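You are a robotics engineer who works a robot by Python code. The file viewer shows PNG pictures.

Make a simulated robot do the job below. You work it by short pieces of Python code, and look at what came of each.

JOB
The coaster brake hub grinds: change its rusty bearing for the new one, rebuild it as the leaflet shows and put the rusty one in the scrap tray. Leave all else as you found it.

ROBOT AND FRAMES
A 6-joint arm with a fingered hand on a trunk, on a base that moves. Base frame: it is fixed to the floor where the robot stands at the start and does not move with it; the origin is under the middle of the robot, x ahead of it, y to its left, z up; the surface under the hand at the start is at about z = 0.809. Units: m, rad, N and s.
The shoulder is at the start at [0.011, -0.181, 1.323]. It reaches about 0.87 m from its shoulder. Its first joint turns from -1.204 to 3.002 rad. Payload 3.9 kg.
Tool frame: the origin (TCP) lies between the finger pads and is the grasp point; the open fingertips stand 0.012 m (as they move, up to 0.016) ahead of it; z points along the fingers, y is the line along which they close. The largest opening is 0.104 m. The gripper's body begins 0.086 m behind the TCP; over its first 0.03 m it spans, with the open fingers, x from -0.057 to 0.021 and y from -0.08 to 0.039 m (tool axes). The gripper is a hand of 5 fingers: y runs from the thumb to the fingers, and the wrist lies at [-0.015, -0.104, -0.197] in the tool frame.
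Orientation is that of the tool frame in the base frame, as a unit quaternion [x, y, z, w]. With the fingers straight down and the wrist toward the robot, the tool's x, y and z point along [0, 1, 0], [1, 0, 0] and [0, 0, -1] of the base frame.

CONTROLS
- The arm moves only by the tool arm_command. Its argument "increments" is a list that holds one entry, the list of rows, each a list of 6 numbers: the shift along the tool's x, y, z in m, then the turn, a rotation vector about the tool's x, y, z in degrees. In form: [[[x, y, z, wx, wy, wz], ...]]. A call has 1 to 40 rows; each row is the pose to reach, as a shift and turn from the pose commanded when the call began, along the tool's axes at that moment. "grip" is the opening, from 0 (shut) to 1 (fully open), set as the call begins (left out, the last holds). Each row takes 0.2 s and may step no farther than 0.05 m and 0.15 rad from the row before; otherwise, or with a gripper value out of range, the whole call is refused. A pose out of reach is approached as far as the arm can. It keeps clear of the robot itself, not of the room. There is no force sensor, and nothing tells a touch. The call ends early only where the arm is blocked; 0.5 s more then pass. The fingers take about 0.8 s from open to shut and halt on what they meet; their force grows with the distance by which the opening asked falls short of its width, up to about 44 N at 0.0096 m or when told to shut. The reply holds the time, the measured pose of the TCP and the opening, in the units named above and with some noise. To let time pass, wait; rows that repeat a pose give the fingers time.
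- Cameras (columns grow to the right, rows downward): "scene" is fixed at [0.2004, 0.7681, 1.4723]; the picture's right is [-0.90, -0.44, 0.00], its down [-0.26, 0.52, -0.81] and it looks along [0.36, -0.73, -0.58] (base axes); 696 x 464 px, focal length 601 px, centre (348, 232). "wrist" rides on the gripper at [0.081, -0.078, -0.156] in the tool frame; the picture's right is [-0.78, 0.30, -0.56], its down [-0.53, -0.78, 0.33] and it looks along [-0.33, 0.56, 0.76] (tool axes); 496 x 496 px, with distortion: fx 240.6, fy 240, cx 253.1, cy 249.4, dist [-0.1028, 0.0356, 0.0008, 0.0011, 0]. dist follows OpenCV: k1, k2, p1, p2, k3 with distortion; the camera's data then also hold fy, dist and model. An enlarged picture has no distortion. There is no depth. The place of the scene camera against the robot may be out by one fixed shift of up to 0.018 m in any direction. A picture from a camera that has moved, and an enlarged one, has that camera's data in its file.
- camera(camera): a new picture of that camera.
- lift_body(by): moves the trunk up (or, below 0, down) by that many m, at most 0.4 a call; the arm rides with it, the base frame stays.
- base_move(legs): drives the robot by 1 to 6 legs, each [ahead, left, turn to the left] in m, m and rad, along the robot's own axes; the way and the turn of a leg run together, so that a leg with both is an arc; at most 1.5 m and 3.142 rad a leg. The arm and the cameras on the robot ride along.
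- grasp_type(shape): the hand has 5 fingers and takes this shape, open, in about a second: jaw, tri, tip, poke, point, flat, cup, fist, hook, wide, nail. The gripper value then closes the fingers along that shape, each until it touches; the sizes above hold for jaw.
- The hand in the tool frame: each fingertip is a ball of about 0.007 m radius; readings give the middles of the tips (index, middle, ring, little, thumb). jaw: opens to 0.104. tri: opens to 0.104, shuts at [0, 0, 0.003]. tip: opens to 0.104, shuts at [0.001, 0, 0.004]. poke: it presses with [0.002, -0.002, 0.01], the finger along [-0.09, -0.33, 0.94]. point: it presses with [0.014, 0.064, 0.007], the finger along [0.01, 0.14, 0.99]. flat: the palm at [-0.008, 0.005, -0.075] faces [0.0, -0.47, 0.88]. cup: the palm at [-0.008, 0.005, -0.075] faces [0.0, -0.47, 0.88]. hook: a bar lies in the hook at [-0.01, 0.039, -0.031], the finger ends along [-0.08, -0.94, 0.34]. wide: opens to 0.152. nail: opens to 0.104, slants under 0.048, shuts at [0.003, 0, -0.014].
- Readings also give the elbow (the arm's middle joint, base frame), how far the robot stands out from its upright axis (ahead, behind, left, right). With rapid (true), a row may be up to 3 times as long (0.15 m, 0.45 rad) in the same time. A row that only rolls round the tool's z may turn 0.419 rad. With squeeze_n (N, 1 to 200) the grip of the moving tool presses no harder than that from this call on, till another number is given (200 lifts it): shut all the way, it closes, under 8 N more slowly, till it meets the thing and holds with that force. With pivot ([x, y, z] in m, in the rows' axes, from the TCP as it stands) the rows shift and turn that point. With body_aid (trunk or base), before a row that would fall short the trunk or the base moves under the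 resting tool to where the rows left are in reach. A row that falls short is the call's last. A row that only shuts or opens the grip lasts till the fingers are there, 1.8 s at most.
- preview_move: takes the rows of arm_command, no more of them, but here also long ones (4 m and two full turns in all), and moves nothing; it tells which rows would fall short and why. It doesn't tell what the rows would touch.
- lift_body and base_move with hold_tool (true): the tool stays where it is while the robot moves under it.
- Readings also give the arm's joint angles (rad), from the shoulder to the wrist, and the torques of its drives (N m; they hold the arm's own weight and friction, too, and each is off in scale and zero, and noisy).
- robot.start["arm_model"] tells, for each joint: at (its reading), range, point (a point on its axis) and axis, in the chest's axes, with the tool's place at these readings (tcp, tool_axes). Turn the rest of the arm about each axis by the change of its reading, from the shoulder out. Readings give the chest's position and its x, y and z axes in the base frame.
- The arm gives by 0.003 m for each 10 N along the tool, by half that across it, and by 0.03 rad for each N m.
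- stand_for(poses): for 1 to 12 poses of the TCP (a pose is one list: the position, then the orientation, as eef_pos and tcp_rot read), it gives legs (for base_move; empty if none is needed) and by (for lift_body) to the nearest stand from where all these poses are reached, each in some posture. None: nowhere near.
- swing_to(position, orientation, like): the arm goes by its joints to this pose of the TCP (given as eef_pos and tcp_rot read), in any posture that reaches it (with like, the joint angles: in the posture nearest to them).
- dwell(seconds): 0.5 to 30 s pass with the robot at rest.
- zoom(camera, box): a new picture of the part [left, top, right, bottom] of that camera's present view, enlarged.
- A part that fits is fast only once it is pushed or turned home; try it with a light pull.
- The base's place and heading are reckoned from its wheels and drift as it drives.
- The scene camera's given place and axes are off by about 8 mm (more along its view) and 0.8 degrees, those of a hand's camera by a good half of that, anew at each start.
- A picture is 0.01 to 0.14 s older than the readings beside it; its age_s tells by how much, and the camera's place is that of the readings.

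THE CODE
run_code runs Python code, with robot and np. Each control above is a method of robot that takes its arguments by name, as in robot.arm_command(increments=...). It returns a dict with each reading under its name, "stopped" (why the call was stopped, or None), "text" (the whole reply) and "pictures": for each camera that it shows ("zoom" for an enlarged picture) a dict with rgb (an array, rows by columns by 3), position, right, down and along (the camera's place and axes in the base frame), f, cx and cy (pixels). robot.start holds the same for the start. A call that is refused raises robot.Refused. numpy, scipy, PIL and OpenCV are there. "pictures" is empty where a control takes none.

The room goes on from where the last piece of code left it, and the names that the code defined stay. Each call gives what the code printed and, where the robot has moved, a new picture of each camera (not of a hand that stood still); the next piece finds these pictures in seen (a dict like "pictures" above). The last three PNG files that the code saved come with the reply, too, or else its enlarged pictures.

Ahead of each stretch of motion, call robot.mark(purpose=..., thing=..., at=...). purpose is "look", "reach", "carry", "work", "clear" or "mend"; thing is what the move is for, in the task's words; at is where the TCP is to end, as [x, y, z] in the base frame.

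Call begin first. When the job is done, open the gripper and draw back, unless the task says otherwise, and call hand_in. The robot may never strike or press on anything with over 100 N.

Request:
begin()

```text
The code runs in /workdir/runs/start0.
time_s: 0.0
eef_pos: [0.4547, -0.3772, 1.0654]
tcp_rot: [0.707, 0.707, 0.0, -0.001]
gripper_width: 0.1034
shape: jaw
fingertips: [[0.0062, 0.0581, 0.0029], [-0.0112, 0.0589, 0.0049], [-0.0277, 0.0595, -0.0003], [-0.0425, 0.0572, -0.0188], [0.0003, -0.059, 0.0027]]
joint angles: [-0.497, 1.883, 0.0, 2.136, 0.799, -0.581, 1.201]
joint torques: [6.36, 15.51, -0.39, -1.44, -0.82, 0.34, -0.08]
elbow: [0.0887, -0.4968, 1.3964]
trunk travel left (down, up): [-0.425, 0.032]
robot x, y, heading: [0.0033, -0.0002, -0.004]
stands out: [0.531, 0.284, 0.284, 0.578]
chest position: [-0.0289, -0.0052, 1.3219]
chest axes: [[1.0, 0.0, -0.0039], [0.0, 1.0, 0.0038], [0.0039, -0.0038, 1.0]]
at 0 s; pictures: scene, wrist
```

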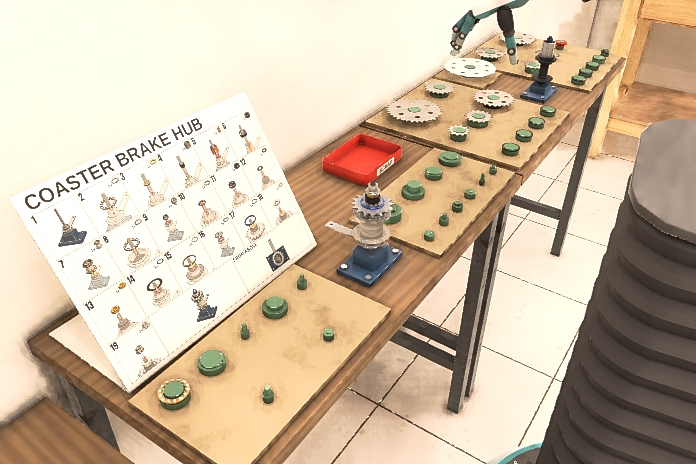

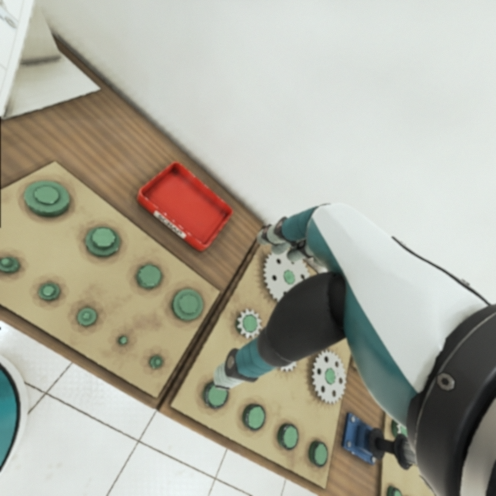

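```python
from PIL import Image
import cv2, json
print(robot.start.keys())
print({k:v for k,v in robot.start.items() if k not in ('pictures','text')})
for c,p in robot.start['pictures'].items():
    print(c,{k:v for k,v in p.items() if k!='rgb'})
def sv(p,name,scale=1):
    im=Image.fromarray(p['rgb'])
    if scale!=1: im=im.resize((int(im.width*scale),int(im.height*scale)),Image.LANCZOS)
    im.save(name)
z1=robot.zoom(camera='scene',box=[0,80,330,400])
print(z1['text'])
sv(z1['pictures']['zoom'],'z1.png')
z2=robot.zoom(camera='scene',box=[310,170,430,290])
sv(z2['pictures']['zoom'],'z2.png')
print(z2['pictures']['zoom']['rgb'].shape)
```

```text
dict_keys(['stopped', 'text', 'time_s', 'eef_pos', 'tcp_rot', 'gripper_width', 'shape', 'fingertips', 'joint angles', 'joint torques', 'elbow', 'trunk travel left (down, up)', 'robot x, y, heading', 'stands out', 'chest position', 'chest axes', 'pictures', 'arm_model'])
{'stopped': None, 'time_s': 0.0, 'eef_pos': [0.4547, -0.3772, 1.0654], 'tcp_rot': [0.707, 0.707, 0.0, -0.001], 'gripper_width': 0.1034, 'shape': 'jaw', 'fingertips': [[0.0062, 0.0581, 0.0029], [-0.0112, 0.0589, 0.0049], [-0.0277, 0.0595, -0.0003], [-0.0425, 0.0572, -0.0188], [0.0003, -0.059, 0.0027]], 'joint angles': [-0.497, 1.883, 0.0, 2.136, 0.799, -0.581, 1.201], 'joint torques': [6.36, 15.51, -0.39, -1.44, -0.82, 0.34, -0.08], 'elbow': [0.0887, -0.4968, 1.3964], 'trunk travel left (down, up)': [-0.425, 0.032], 'robot x, y, heading': [0.0033, -0.0002, -0.004], 'stands out': [0.531, 0.284, 0.284, 0.578], 'chest position': [-0.0289, -0.0052, 1.3219], 'chest axes': [[1.0, 0.0, -0.0039], [0.0, 1.0, 0.0038], [0.0039, -0.0038, 1.0]], 'arm_model': {'at': [-0.49707, 1.88373, 0.0, 2.13611, 0.79884, -0.5805, 1.20009], 'range': [[-1.15192, 2.96706], [-0.40143, 2.56563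], [0.0, 0.0], [0.03491, 2.51327], [-2.86234, 2.86234], [-2.00713, 2.00713], [-3.00197, 3.00197]], 'point': [[0.0395, -0.1066, 0.0015], [0.0395, -0.1763, 0.0017], [0.0541, -0.2706, 0.029], [0.1143, -0.4908, 0.0783], [0.1965, -0.4656, 0.0243], [0.3791, -0.3832, -0.054], [0.4123, -0.3835, -0.0978]], 'axis': [[0.0, -1.0, 0.0038], [-0.8792, 0.0018, 0.4765], [0.0, 0.0, 0.0], [0.4533, 0.3111, 0.8353], [0.6638, 0.5075, -0.5493], [0.7424, -0.3588, 0.5657], [0.6045, -0.0053, -0.7966]], 'slides': [False, False, False, False, False, False, False], 'tcp': [0.4842, -0.3695, -0.2509], 'tool_axes': [[0.0002, 1.0, -0.0065], [1.0, -0.0002, 0.0033], [0.0033, -0.0065, -1.0]]}}
scene {'position': array([0.2004, 0.7681, 1.4723]), 'right': array([-0.8984, -0.4391,  0.    ]), 'down': array([-0.2558,  0.5234, -0.8128]), 'along': array([ 0.3569, -0.7302, -0.5826]), 'f': 600.8, 'cx': 348.0, 'cy': 232.0, 'age_s': 0.034}
wrist {'position': array([ 0.3758, -0.2977,  1.222 ]), 'right': array([ 0.2957, -0.7765,  0.5564]), 'down': array([-0.778 , -0.5337, -0.3313]), 'along': array([ 0.5542, -0.3349, -0.762 ]), 'f': 240.6, 'cx': 253.1, 'cy': 249.4, 'fy': 240.0, 'dist': array([-0.1028,  0.0356,  0.0008,  0.0011,  0.    ]), 'model': 'radial', 'age_s': 0.026}
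1.45 times; it has an f, cx and cy of its own
(464, 696, 3)
at 0 s; pictures: z1.png, z2.png
```

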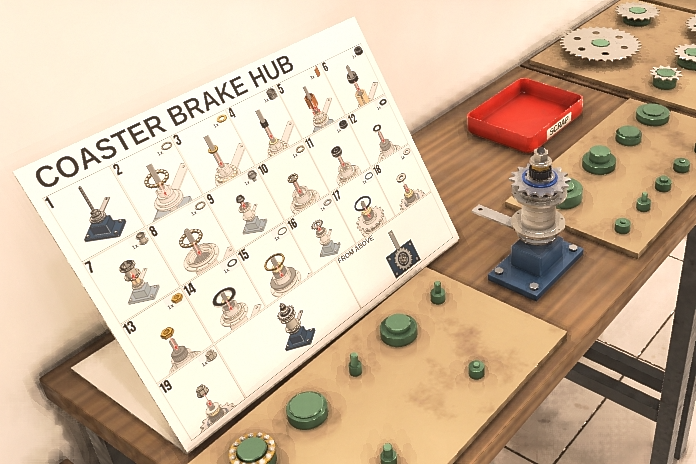

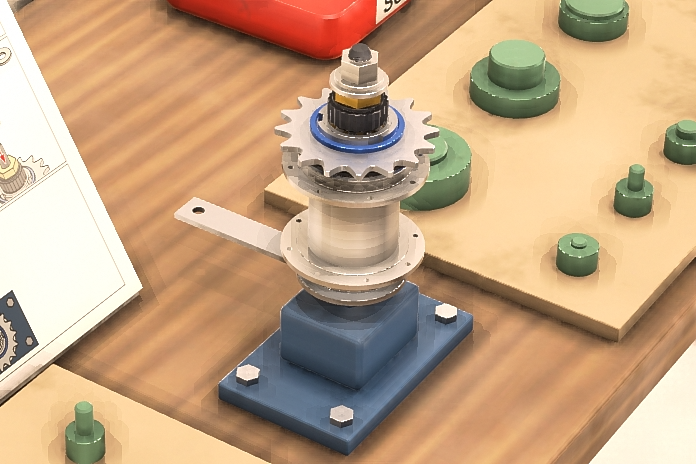

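```python
def zoom(cam,box):
    return robot.zoom(camera=cam,box=box)['pictures']['zoom']
# mosaic of scene at 6x
def mosaic(x0,y0,x1,y1,s=6):
    W,H=116,77
    out=np.zeros((int((y1-y0)*s),int((x1-x0)*s),3),np.uint8)
    y=y0
    while y<y1:
        x=x0
        while x<x1:
            xx=min(x,696-W); yy=min(y,464-H-1)
            p=zoom('scene',[xx,yy,xx+W,yy+H])
            k=p['f']/600.8
            # map from zoom px to scene px
            # scene u = 348+(uz-cx)/k
            M=np.array([[s/k,0,(348-p['cx']/k-x0)*s],[0,s/k,(232-p['cy']/k-y0)*s]])
            w=cv2.warpAffine(p['rgb'],M,(out.shape[1],out.shape[0]))
            m=cv2.warpAffine(np.pad(np.ones((p['rgb'].shape[0]-8,p['rgb'].shape[1]-8),np.uint8),4),M,(out.shape[1],out.shape[0]),flags=cv2.INTER_NEAREST)>0
            out[m]=w[m]
            x+=W-4
        y+=H-4
    return out
mo=mosaic(0,85,325,400)
Image.fromarray(mo).save('mo.png')
print(mo.shape)
p=zoom('scene',[0,85,116,162]); print({k:v for k,v in p.items() if k!='rgb'})
# rectify
src=np.float32([[10,197],[245,92],[317,243],[129,392]])
src=(src-[0,85])*6
Hh=cv2.getPerspectiveTransform(np.float32(src),np.float32([[0,0],[2100,0],[2100,1700],[0,1700]]))
rect=cv2.warpPerspective(mo,Hh,(2100,1700),flags=cv2.INTER_CUBIC)
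Image.fromarray(rect).save('rect.png')
```

```text
(1890, 1950, 3)
{'position': array([0.2004, 0.7681, 1.4723]), 'right': array([-0.8984, -0.4391,  0.    ]), 'down': array([-0.2558,  0.5234, -0.8128]), 'along': array([ 0.3569, -0.7302, -0.5826]), 'f': 3604.9, 'cx': 2088.0, 'cy': 883.0, 'age_s': 0.034}
at 0 s; pictures: mo.png
```

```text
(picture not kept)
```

View /workdir/runs/start0/rect.png

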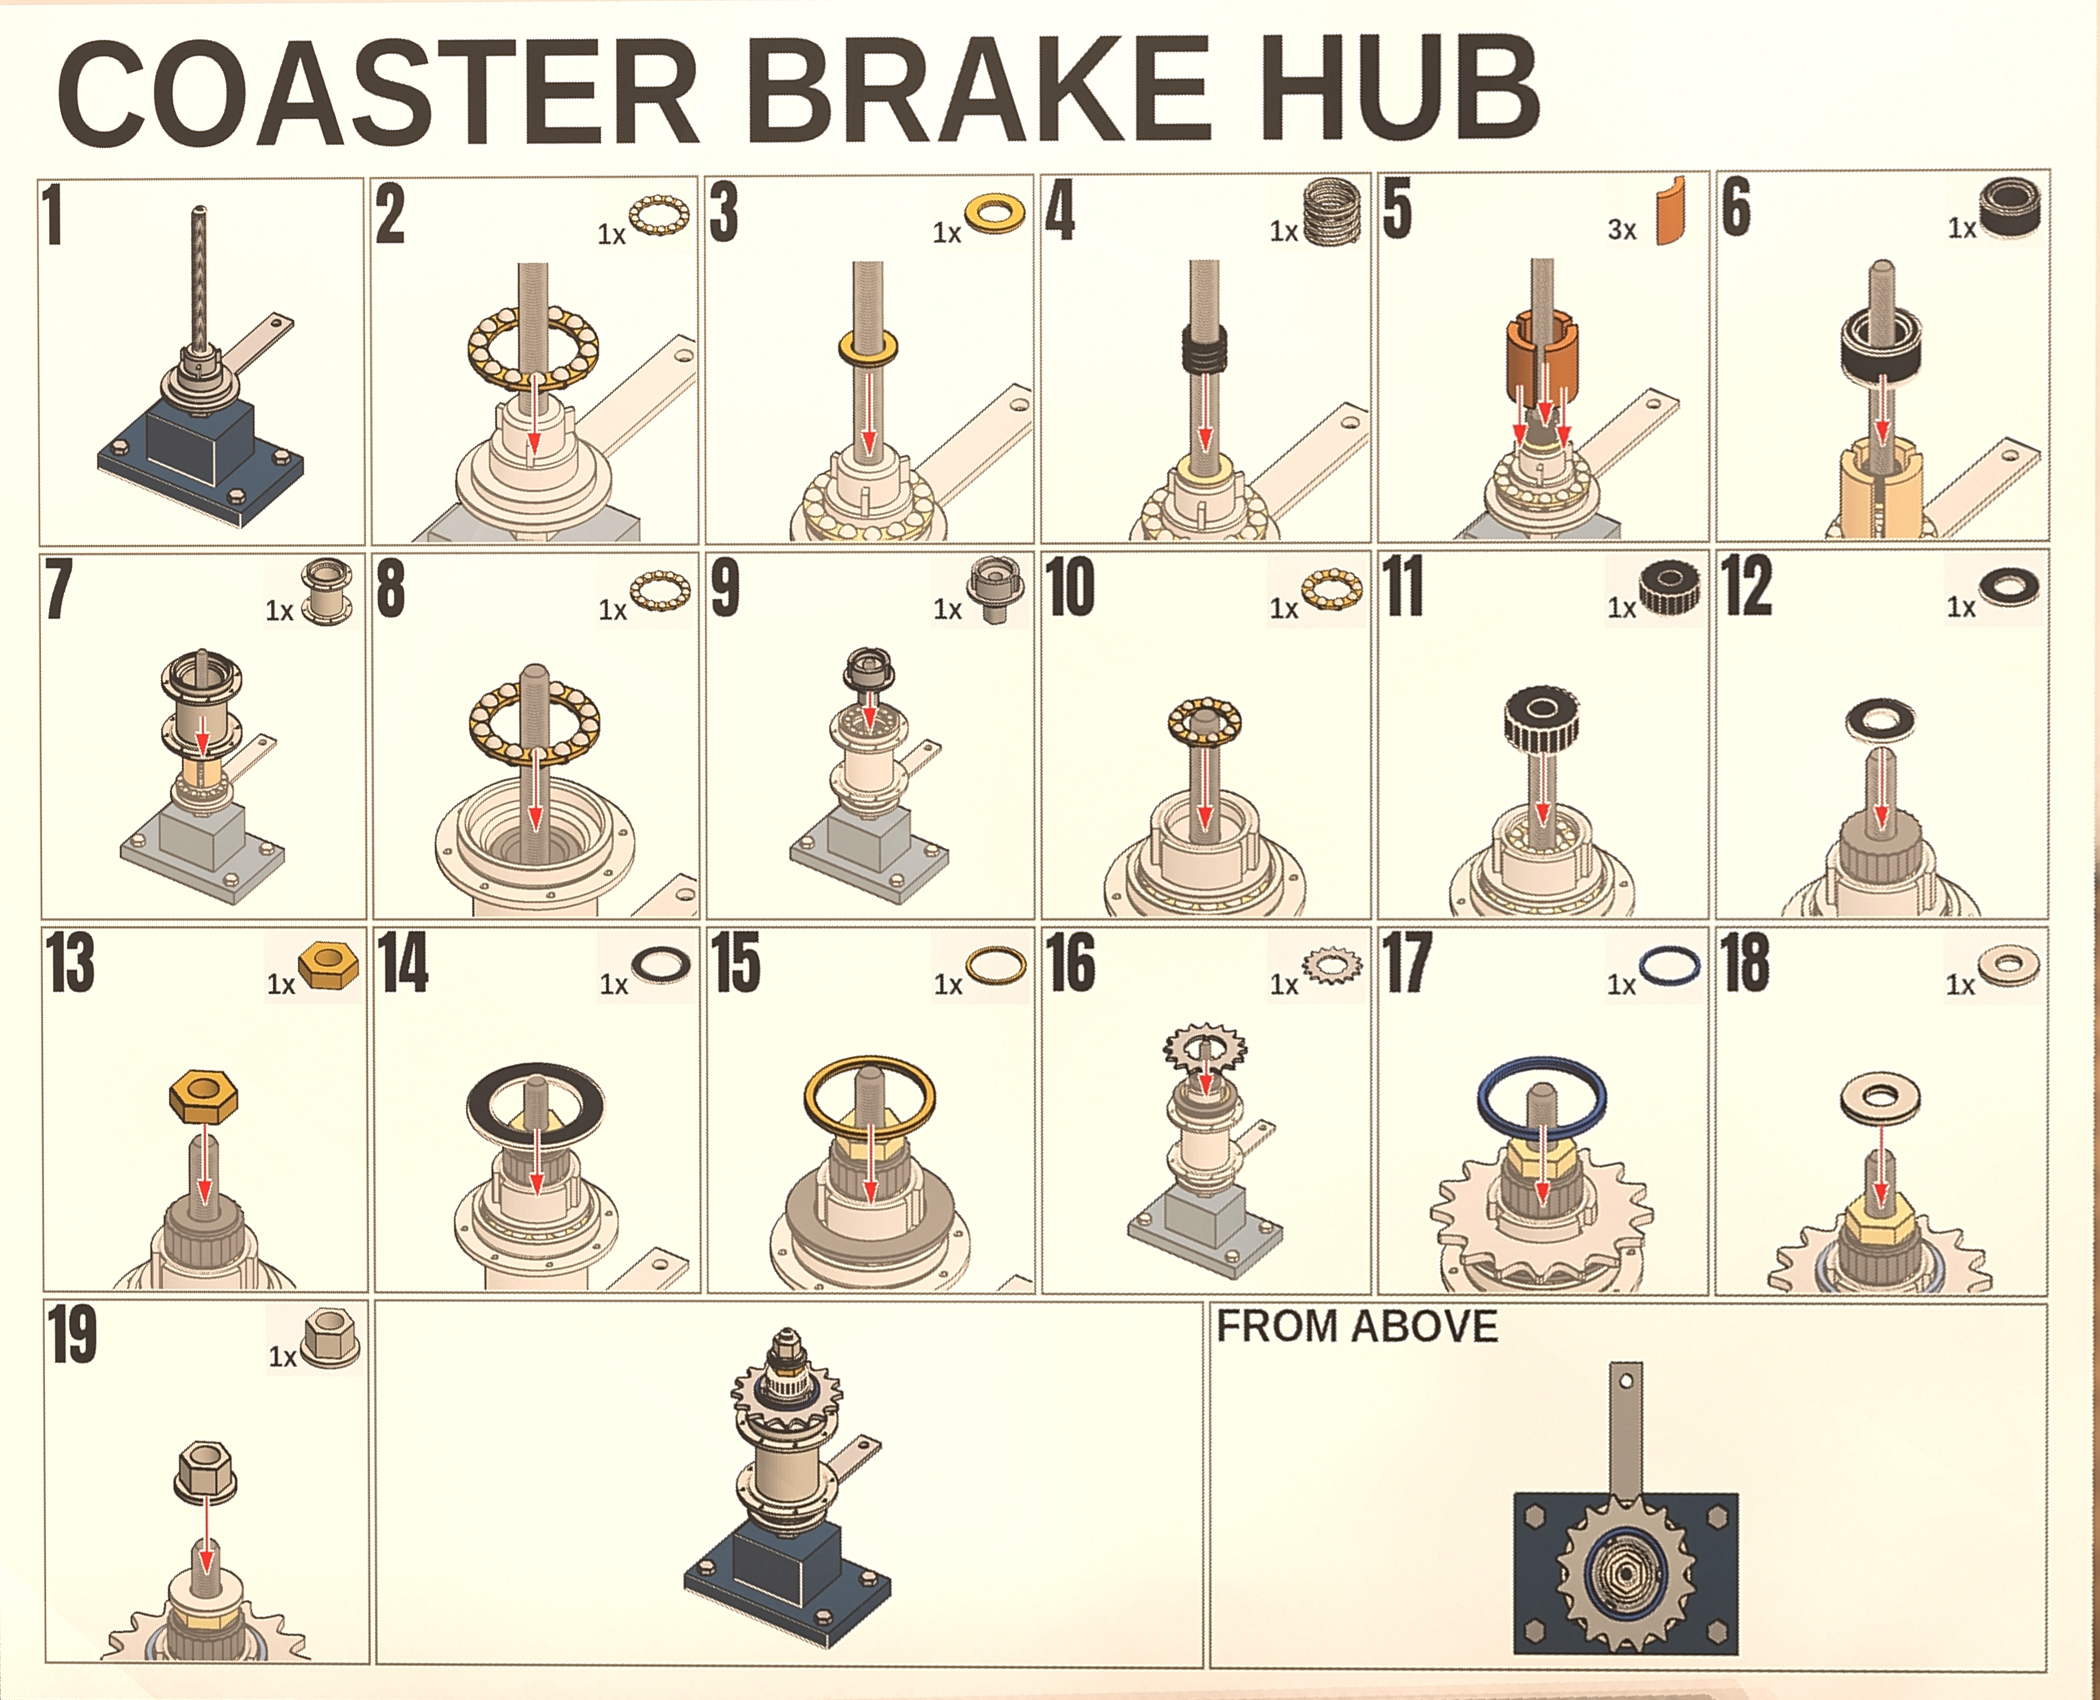

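```python
m2=mosaic(120,265,400,464)
Image.fromarray(m2).save('m2.png')
m3=mosaic(315,125,530,295)
Image.fromarray(m3).save('m3.png')
p=zoom('scene',[345,175,405,255]); sv(p,'hub.png',2)
```

```text
at 0 s; pictures: m2.png, m3.png, hub.png
```

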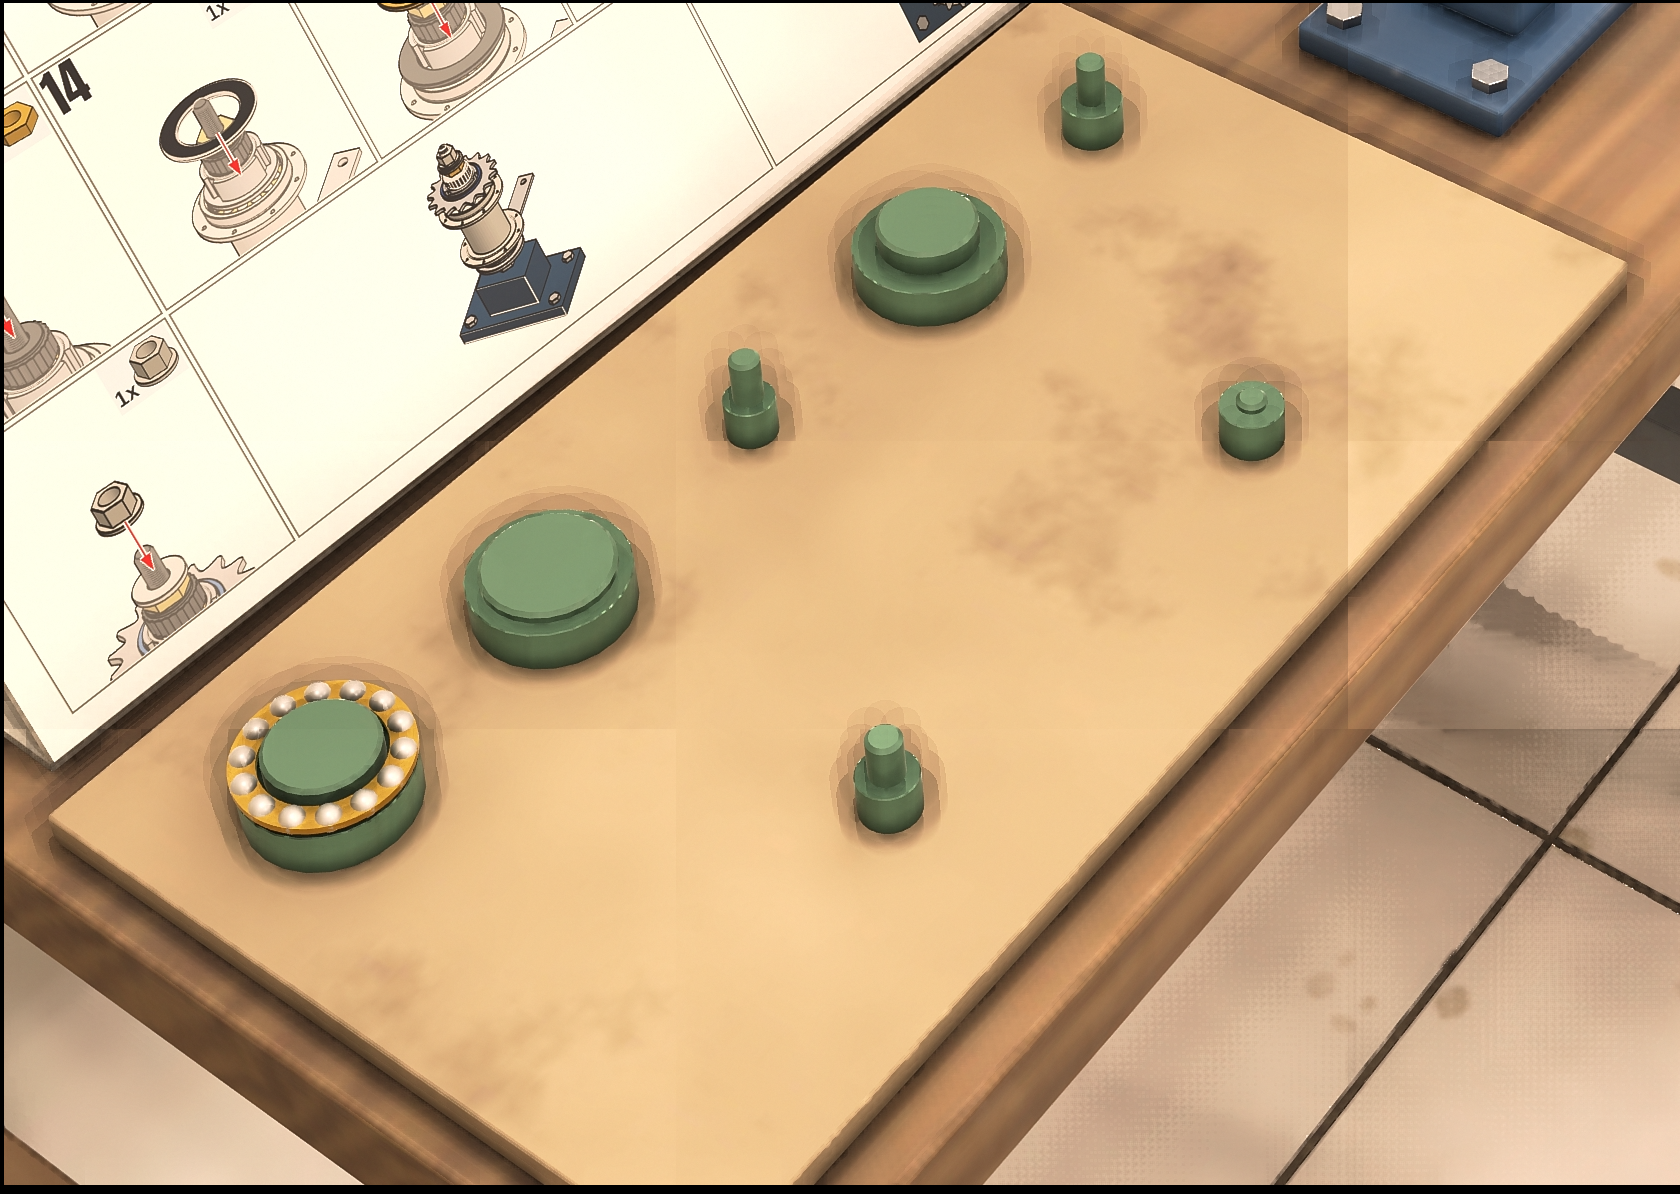

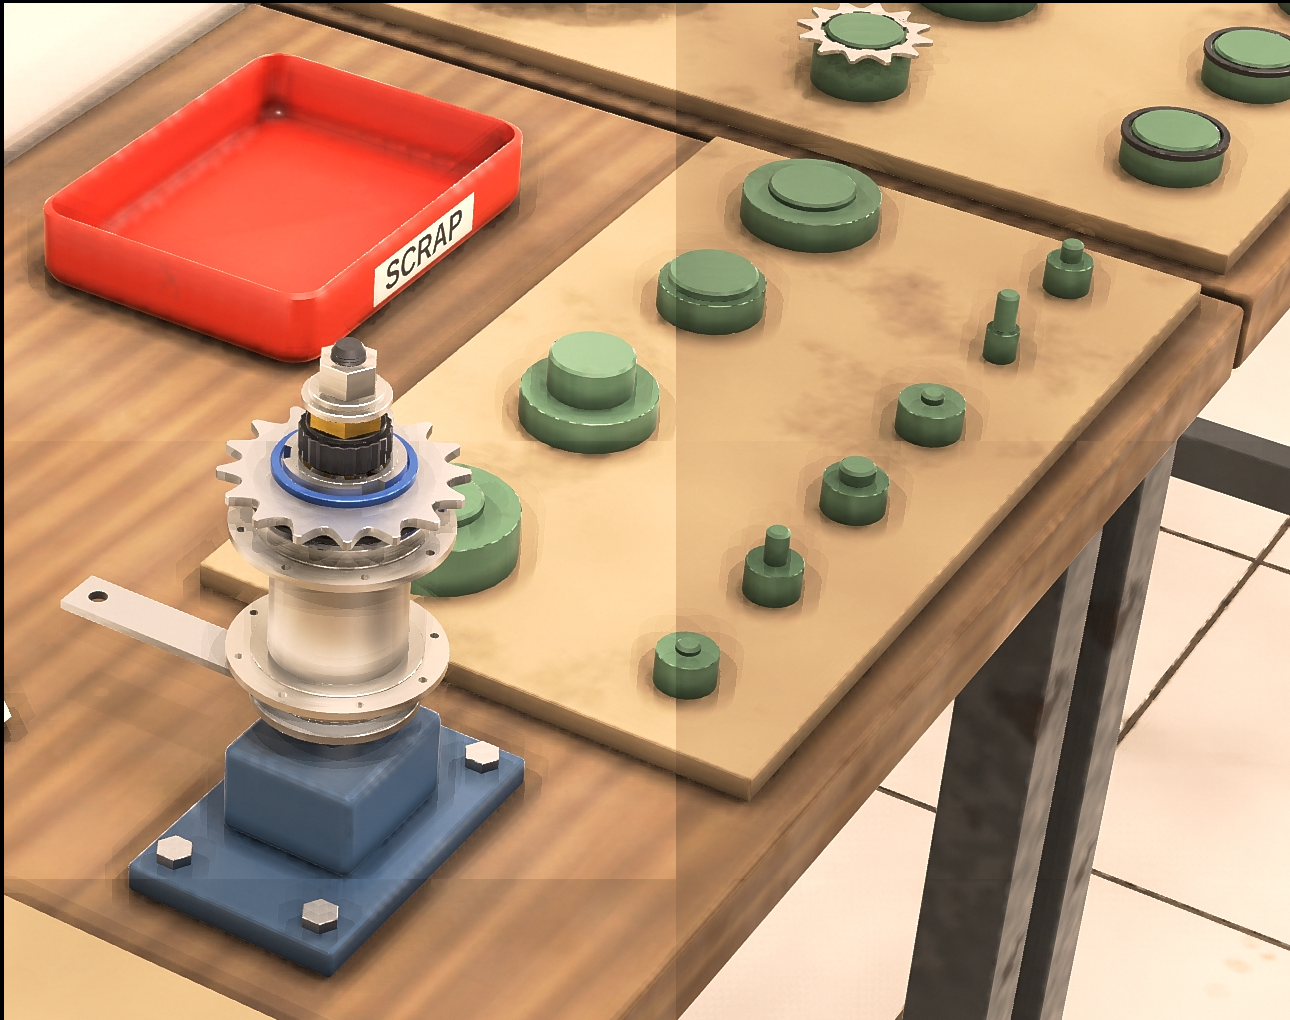

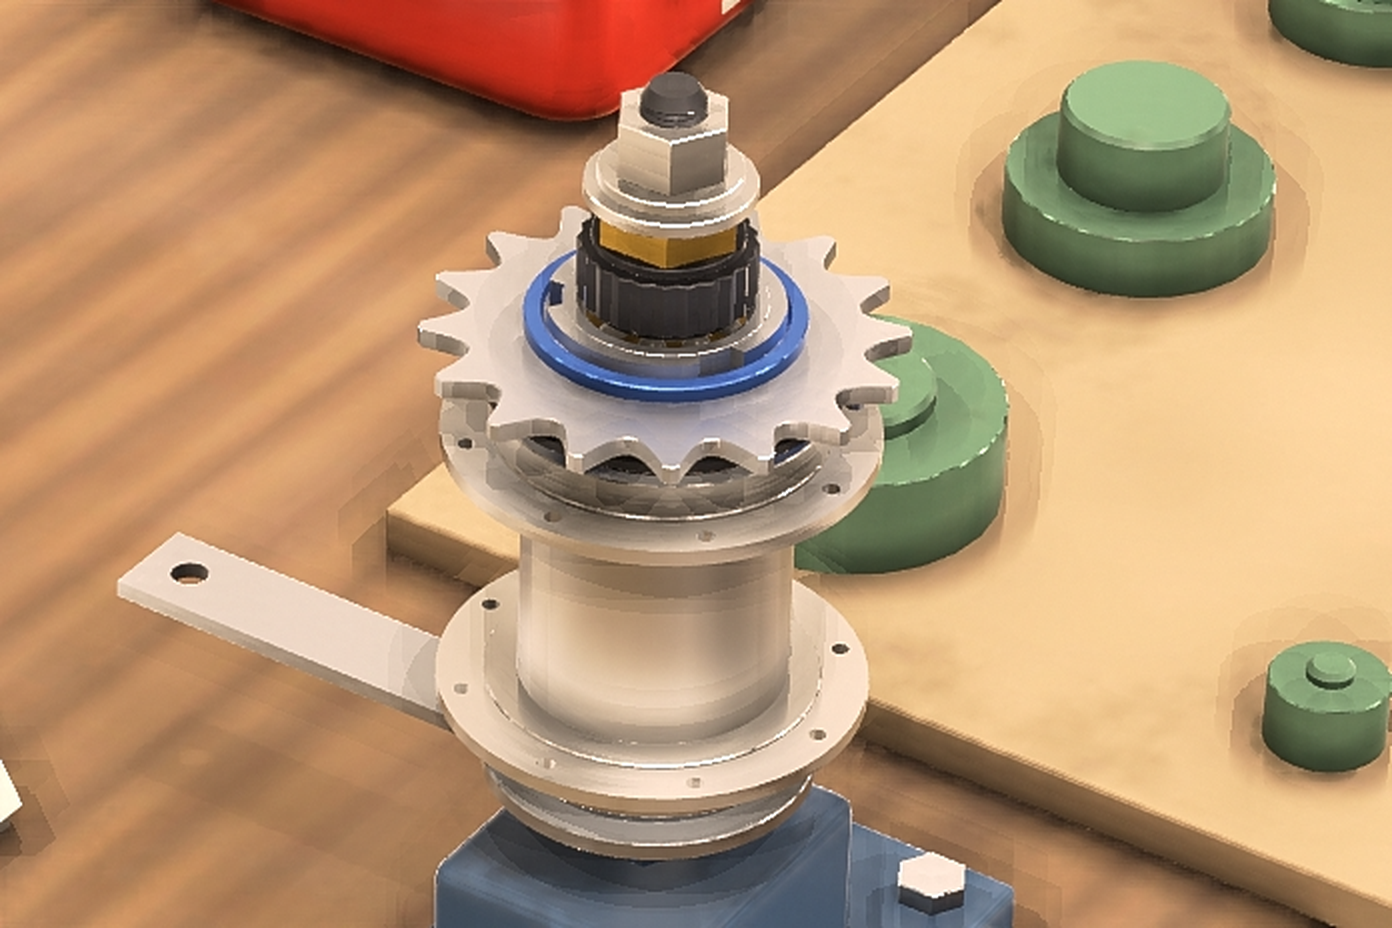

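```python
from scipy.spatial.transform import Rotation as Rot
np.set_printoptions(precision=4,suppress=True,linewidth=160)
S0={k:v for k,v in robot.start['pictures']['scene'].items()}
W0={k:v for k,v in robot.start['pictures']['wrist'].items()}
def ray(p,u,v):
    if p.get('dist') is not None:
        K=np.array([[p['f'],0,p['cx']],[0,p.get('fy',p['f']),p['cy']],[0,0,1]])
        x,y=cv2.undistortPoints(np.array([[[u,v]]],float),K,np.array(p['dist'])).ravel()
    else:
        x,y=(u-p['cx'])/p['f'],(v-p['cy'])/p.get('fy',p['f'])
    d=np.array(p['along'])+x*np.array(p['right'])+y*np.array(p['down'])
    return np.array(p['position']),d/np.linalg.norm(d)
def onz(p,u,v,z):
    o,d=ray(p,u,v); return o+d*(z-o[2])/d[2]
def proj(p,X):
    X=np.atleast_2d(X)-p['position']
    c=np.stack([X@p['right'],X@p['down'],X@p['along']],1)
    if p.get('dist') is not None:
        K=np.array([[p['f'],0,p['cx']],[0,p.get('fy',p['f']),p['cy']],[0,0,1]])
        return cv2.projectPoints(c,np.zeros(3),np.zeros(3),K,np.array(p['dist']))[0].reshape(-1,2)
    return np.stack([p['cx']+p['f']*c[:,0]/c[:,2],p['cy']+p.get('fy',p['f'])*c[:,1]/c[:,2]],1)
def tri(rays):
    A=np.zeros((3,3));b=np.zeros(3)
    for o,d in rays:
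        M=np.eye(3)-np.outer(d,d);A+=M;b+=M@o
    X=np.linalg.solve(A,b)
    return X,[float(np.linalg.norm(np.cross(X-o,d))) for o,d in rays]
m3p=lambda u,v:(315+u/6,125+v/6)
m2p=lambda u,v:(120+u/6,265+v/6)
for n,(u,v) in dict(baseFL=m3p(332,975),baseBL=m3p(130,885),baseFR=m3p(524,782),brdR_FL=m3p(750,780),brdR_FR=m3p(1198,286),brdR_BL=m3p(202,565),brdR_BR=m3p(716,138),brdL_FR=m2p(1625,264),brdL_BL=m2p(50,820),newb=m2p(330,800),tray=m3p(285,260)).items():
    print(n,onz(S0,u,v,0.809),onz(S0,u,v,0.80))
a=zoom('wrist',[0,140,250,390]); sv(a,'w1.png',2.5); wa=a
print({k:v for k,v in a.items() if k!='rgb'})
m4=mosaic(360,20,630,180); Image.fromarray(m4).save('m4.png')
```

```text
baseFL [0.5028 0.064  0.809 ] [0.5069 0.0544 0.8   ]
baseBL [0.5715 0.0536 0.809 ] [0.5765 0.0439 0.8   ]
baseFR [ 0.4874 -0.0414  0.809 ] [ 0.4913 -0.0524  0.8   ]
brdR_FL [ 0.4269 -0.0721  0.809 ] [ 0.4299 -0.0835  0.8   ]
brdR_FR [ 0.3759 -0.4252  0.809 ] [ 0.3783 -0.4414  0.8   ]
brdR_BL [ 0.6245 -0.1025  0.809 ] [ 0.6302 -0.1143  0.8   ]
brdR_BR [ 0.5732 -0.4575  0.809 ] [ 0.5782 -0.4741  0.8   ]
brdL_FR [0.4516 0.0974 0.809 ] [0.455  0.0883 0.8   ]
brdL_BL [0.7012 0.4236 0.809 ] [0.708  0.4189 0.8   ]
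newb [0.6478 0.3912 0.809 ] [0.6539 0.3861 0.8   ]
tray [ 0.6845 -0.2957  0.809 ] [ 0.691  -0.3102  0.8   ]
{'position': array([ 0.3758, -0.2977,  1.222 ]), 'right': array([ 0.2957, -0.7765,  0.5564]), 'down': array([-0.778 , -0.5337, -0.3313]), 'along': array([ 0.5542, -0.3349, -0.762 ]), 'f': 439.8, 'cx': 501.5, 'cy': 218.1, 'age_s': 0.026}
at 0 s; pictures: w1.png, m4.png
```

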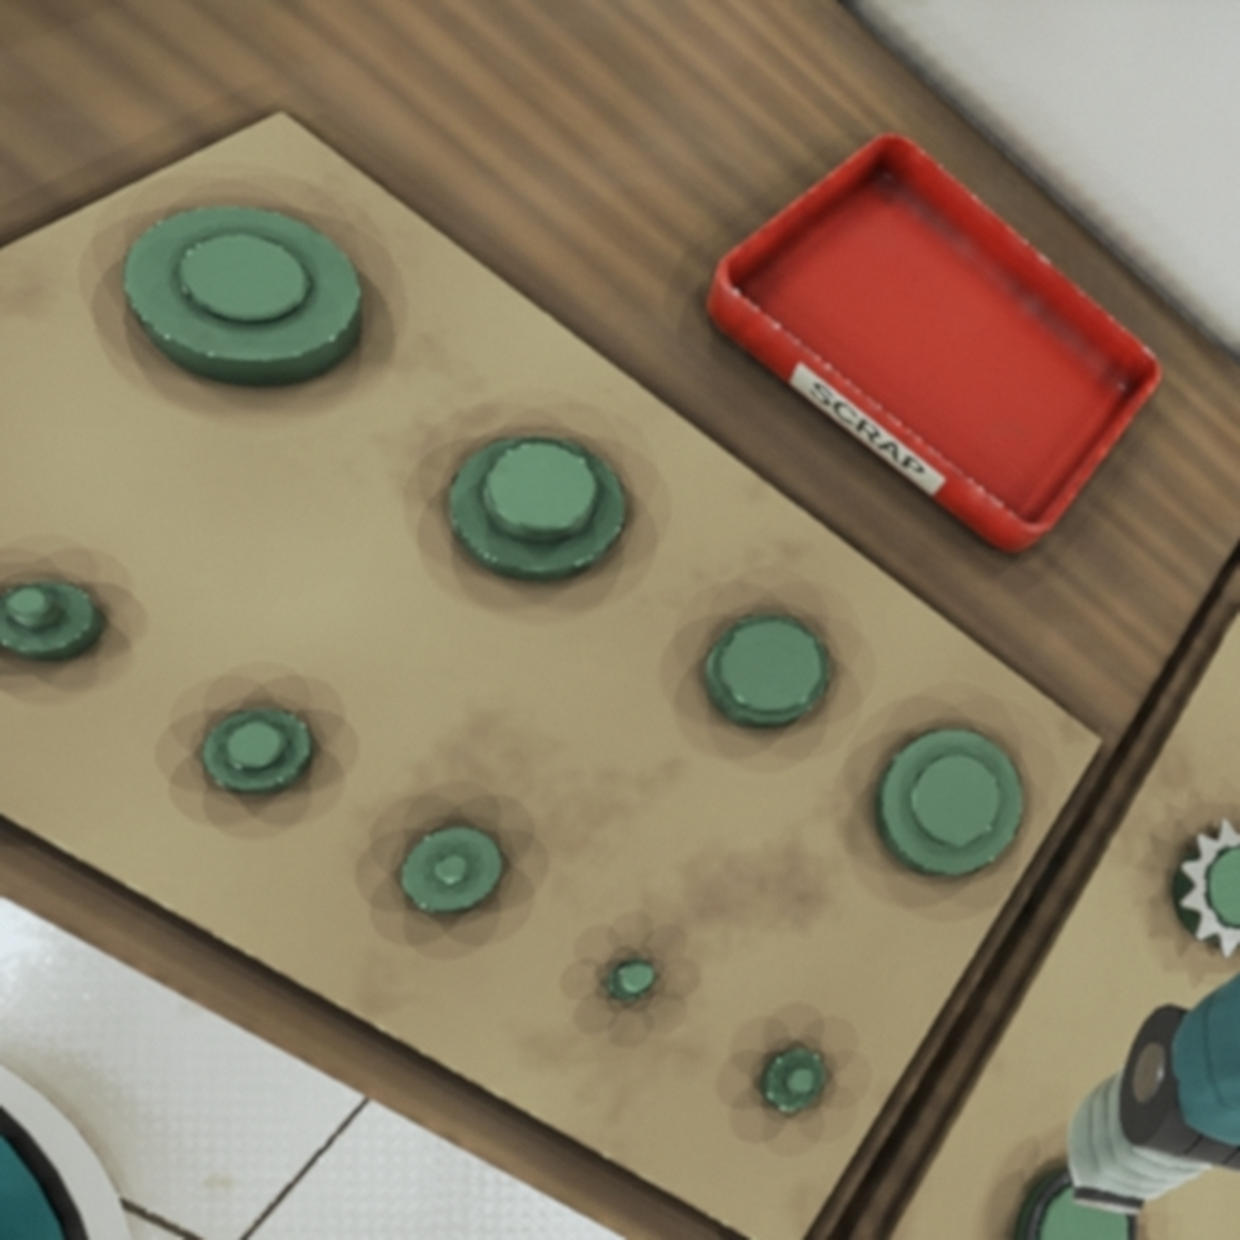

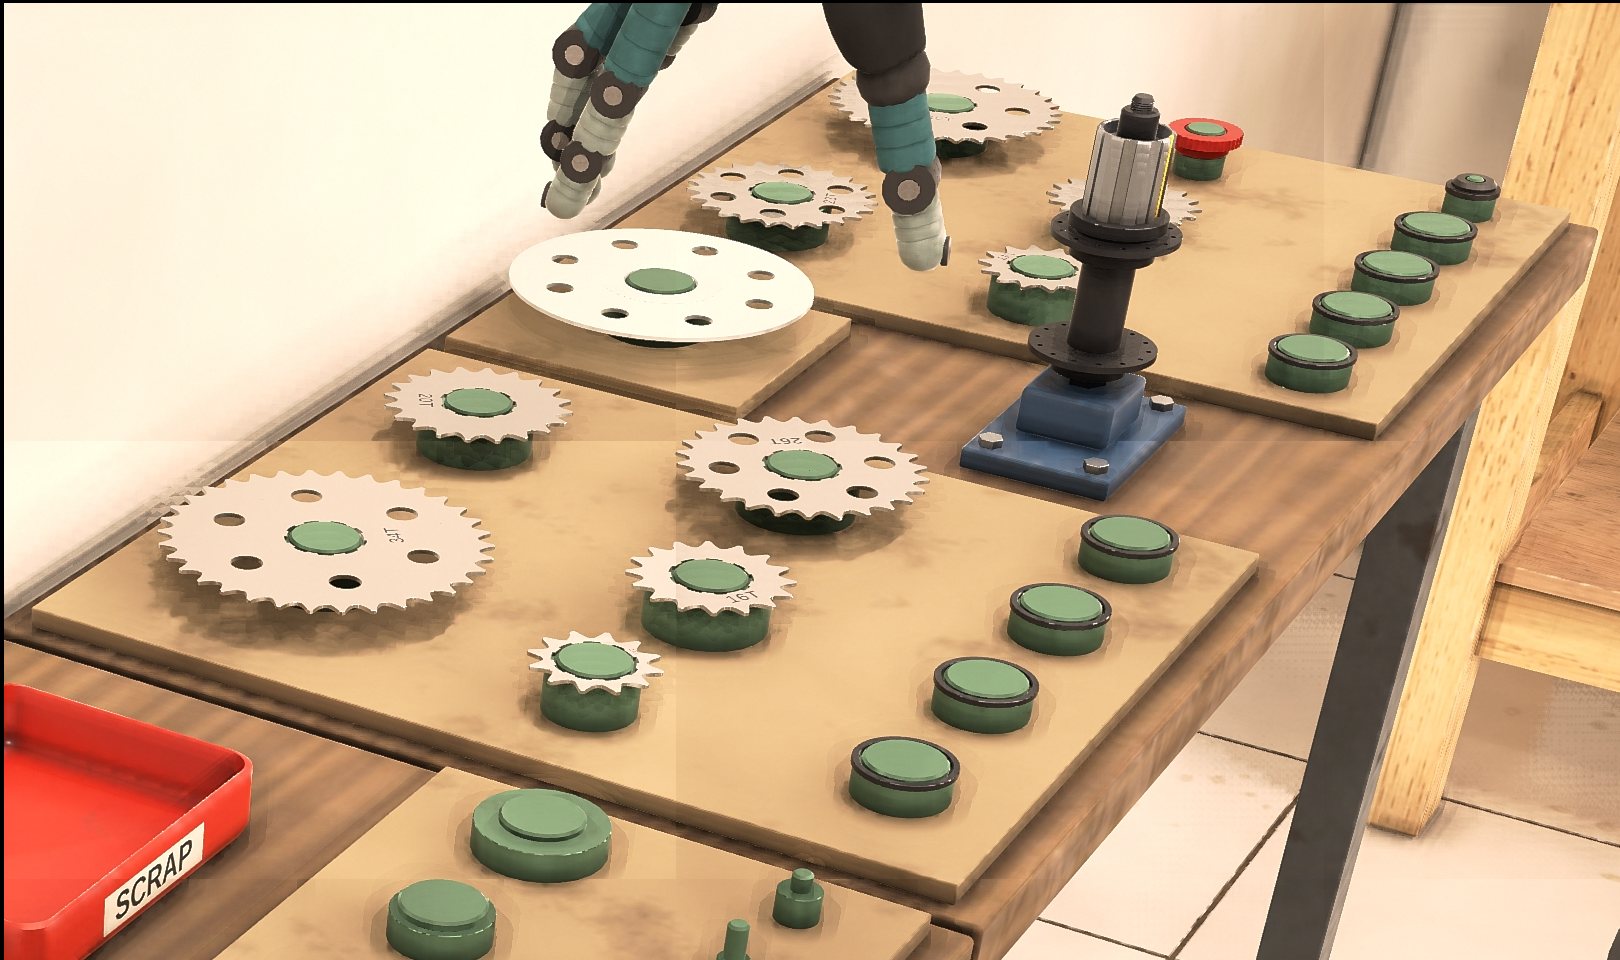

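```python
import datetime,time
def zat(cam,X,half=None,p0=None):
    if p0 is None: p0=robot.camera(camera=cam)['pictures'][cam]
    u,v=proj(p0,X)[0]
    if cam=='scene':
        hw,hh=(58,38.6) if half is None else (half*1.5,half)
        W,H=696,464
    else:
        hw=hh=41.4 if half is None else half
        W=H=496
    u=min(max(u,hw),W-hw);v=min(max(v,hh),H-hh)
    return zoom(cam,[float(u-hw),float(v-hh),float(u+hw),float(v+hh)])
def crop(p,X,r,scale):
    u,v=proj(p,X)[0]
    M=np.array([[scale,0,(r-u)*scale],[0,scale,(r-v)*scale]])
    q=dict(p);q['rgb']=cv2.warpAffine(p['rgb'],M,(int(2*r*scale),int(2*r*scale)),flags=cv2.INTER_CUBIC)
    q['f']=p['f']*scale;q['cx']=(p['cx']+r-u)*scale;q['cy']=(p['cy']+r-v)*scale
    if 'fy' in q: q['fy']=p['fy']*scale
    return q
def sheet(ims,name,cols=3):
    ims=[i['rgb'] if isinstance(i,dict) else i for i in ims]
    h=max(i.shape[0] for i in ims);w=max(i.shape[1] for i in ims)
    rows=(len(ims)+cols-1)//cols
    o=np.zeros((rows*h,min(cols,len(ims))*w,3),np.uint8)
    for k,i in enumerate(ims): o[k//cols*h:k//cols*h+i.shape[0],k%cols*w:k%cols*w+i.shape[1]]=i
    Image.fromarray(o).save(name)
wp=lambda u,v:(u/2.5,v/2.5)
corr={'R1':((None),(243,275)),'R2':((592,354),(541,484)),'R3':((712,270),(769,664)),'R4':((813,184),(955,798)),
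 'r2':((778,531),(28,602)),'r3':((857,465),(254,743)),'r4':((932,395),(450,868)),'r5':((1008,295),(637,976)),'r6':((1072,244),(800,1080)),
 'cBR':((716,138),(1101,740)),'cBL':((202,565),(283,113))}
for k,(a,b) in corr.items():
    if a is None: continue
    print(k,tri([ray(S0,*m3p(*a)),ray(wa,*wp(*b))]))
ims=[zoom('wrist',[u-41,v-41,u+41,v+41]) for u,v in [(47,198),(102,241),(150,276),(188,304),(41,280),(87,316),(140,350),(230,370),(280,240)]]
WZ0=ims
sheet(ims,'s1.png',3)
```

```text
R2 (array([ 0.5283, -0.2274,  0.8404]), [0.01149317811462449, 0.011493178114624528])
R3 (array([ 0.5154, -0.3154,  0.8313]), [0.011785922814247882, 0.011785922814247795])
R4 (array([ 0.5042, -0.3946,  0.8307]), [0.011303940899448816, 0.011303940899448722])
r2 (array([ 0.438 , -0.1577,  0.8395]), [0.011828561116266253, 0.01182856111626621])
r3 (array([ 0.4299, -0.2151,  0.8337]), [0.011634315873690662, 0.011634315873690695])
r4 (array([ 0.4213, -0.2723,  0.8316]), [0.01178036098972266, 0.011780360989722814])
r5 (array([ 0.4133, -0.33  ,  0.8429]), [0.011293940682527245, 0.011293940682527223])
r6 (array([ 0.4049, -0.3872,  0.8368]), [0.011368931982115155, 0.011368931982115147])
cBR (array([ 0.5588, -0.4448,  0.8125]), [0.010986750096481437, 0.01098675009648165])
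cBL (array([ 0.6076, -0.09  ,  0.813 ]), [0.012071613142638821, 0.01207161314263866])
at 0 s; pictures: s1.png
```

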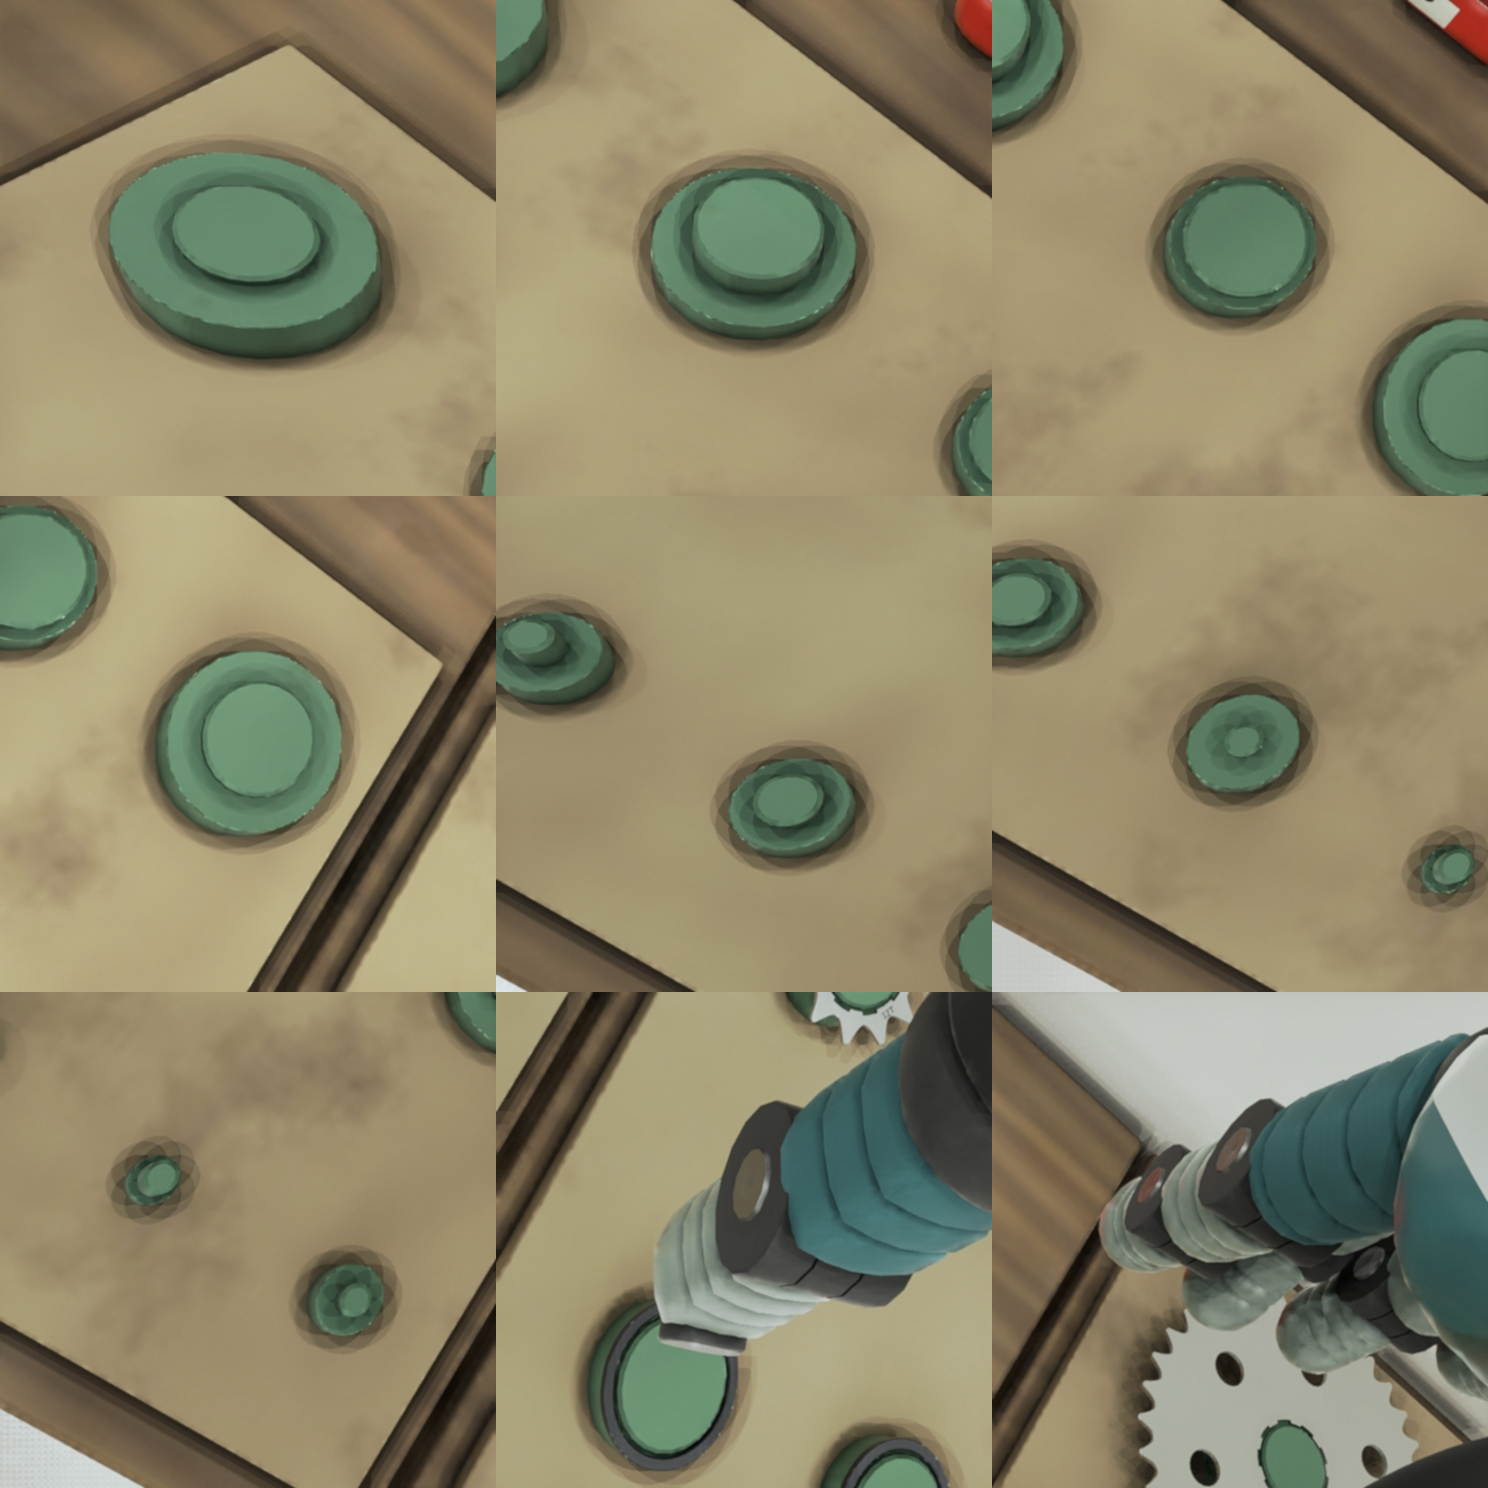

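```python
st=robot.start
def TR(r): return np.array(r['eef_pos']),Rot.from_quat(r['tcp_rot']).as_matrix()
P,Rm=TR(st)
tips=P+np.array(st['fingertips'])@Rm.T
print(tips)
print((proj(S0,tips)-[360,20])*6)
for i in (7,8): print(proj(WZ0[i],tips))
r=robot.camera(camera='wrist'); print(r['text']); print(r.keys())
for i in range(5):
    r=robot.camera(camera='wrist'); print(r.get('eef_pos'),r.get('tcp_rot'),r['pictures']['wrist']['position'],r['pictures']['wrist']['along'])
def rows_to(P0,R0,poses):
    return [[*map(float,R0.T@(p-P0)),*map(float,np.degrees(Rot.from_matrix(R0.T@R).as_rotvec()))] for p,R in poses]
RD=np.array([[0,1,0],[1,0,0],[0,0,-1.]])
def Ryaw(d): return Rot.from_euler('z',d,degrees=True).as_matrix()@RD
r=robot.preview_move(increments=[rows_to(P,Rm,[(np.array([0.52,0.01,1.0]),Ryaw(0))])]); print(r)
```

```text
[[ 0.5128 -0.371   1.0624]
 [ 0.5136 -0.3884  1.0604]
 [ 0.5142 -0.4049  1.0656]
 [ 0.5119 -0.4197  1.0841]
 [ 0.3957 -0.3769  1.0628]]
[[597.4513 226.0809]
 [610.3845 215.3763]
 [625.1891 184.6074]
 [651.2174 117.4979]
 [959.0556 275.3448]]
[[ 435.6951 -536.1786]
 [ 507.3026 -478.9019]
 [ 597.8447 -440.4544]
 [ 735.4146 -418.6019]
 [ 205.2436  220.9419]]
[[ 141.0496  211.0067]
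 [ 217.9656  272.5296]
 [ 315.2197  313.8272]
 [ 462.988   337.2997]
 [-106.4858 1024.2543]]
taken
dict_keys(['stopped', 'text', 'taken', 'pictures'])
None None [ 0.3758 -0.2977  1.222 ] [ 0.5542 -0.3349 -0.762 ]
None None [ 0.3758 -0.2977  1.222 ] [ 0.5542 -0.3349 -0.762 ]
None None [ 0.3758 -0.2977  1.222 ] [ 0.5542 -0.3349 -0.762 ]
None None [ 0.3758 -0.2977  1.222 ] [ 0.5542 -0.3349 -0.762 ]
None None [ 0.3758 -0.2977  1.222 ] [ 0.5542 -0.3349 -0.762 ]
{'stopped': None, 'text': 'would fall short: row 1 (row 1: joint 2 at its end (1 is at the shoulder); short by 0.247 m and 0.0 rad; no clear posture reaches the last pose from here; it does with the base 0.0 m ahead and 0.2 to the left; it does with the tool turned by [0.524, 0.0, 0.0] rad about the base axes; with body_aid the robot looks for a place from which the rows are in reach)\nfingertips at the last pose, as now bent (base frame): [[0.578, 0.017, 0.998], [0.579, 0.0, 0.997], [0.579, -0.017, 1.001], [0.577, -0.032, 1.02], [0.461, 0.011, 0.999]]', 'would fall short': 'row 1 (row 1: joint 2 at its end (1 is at the shoulder); short by 0.247 m and 0.0 rad; no clear posture reaches the last pose from here; it does with the base 0.0 m ahead and 0.2 to the left; it does with the tool turned by [0.524, 0.0, 0.0] rad about the base axes; with body_aid the robot looks for a place from which the rows are in reach)', 'fingertips at the last pose, as now bent (base frame)': [[0.578, 0.017, 0.998], [0.579, 0.0, 0.997], [0.579, -0.017, 1.001], [0.577, -0.032, 1.02], [0.461, 0.011, 0.999]], 'pictures': {}}
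at 0 s; pictures: scene, wrist
```

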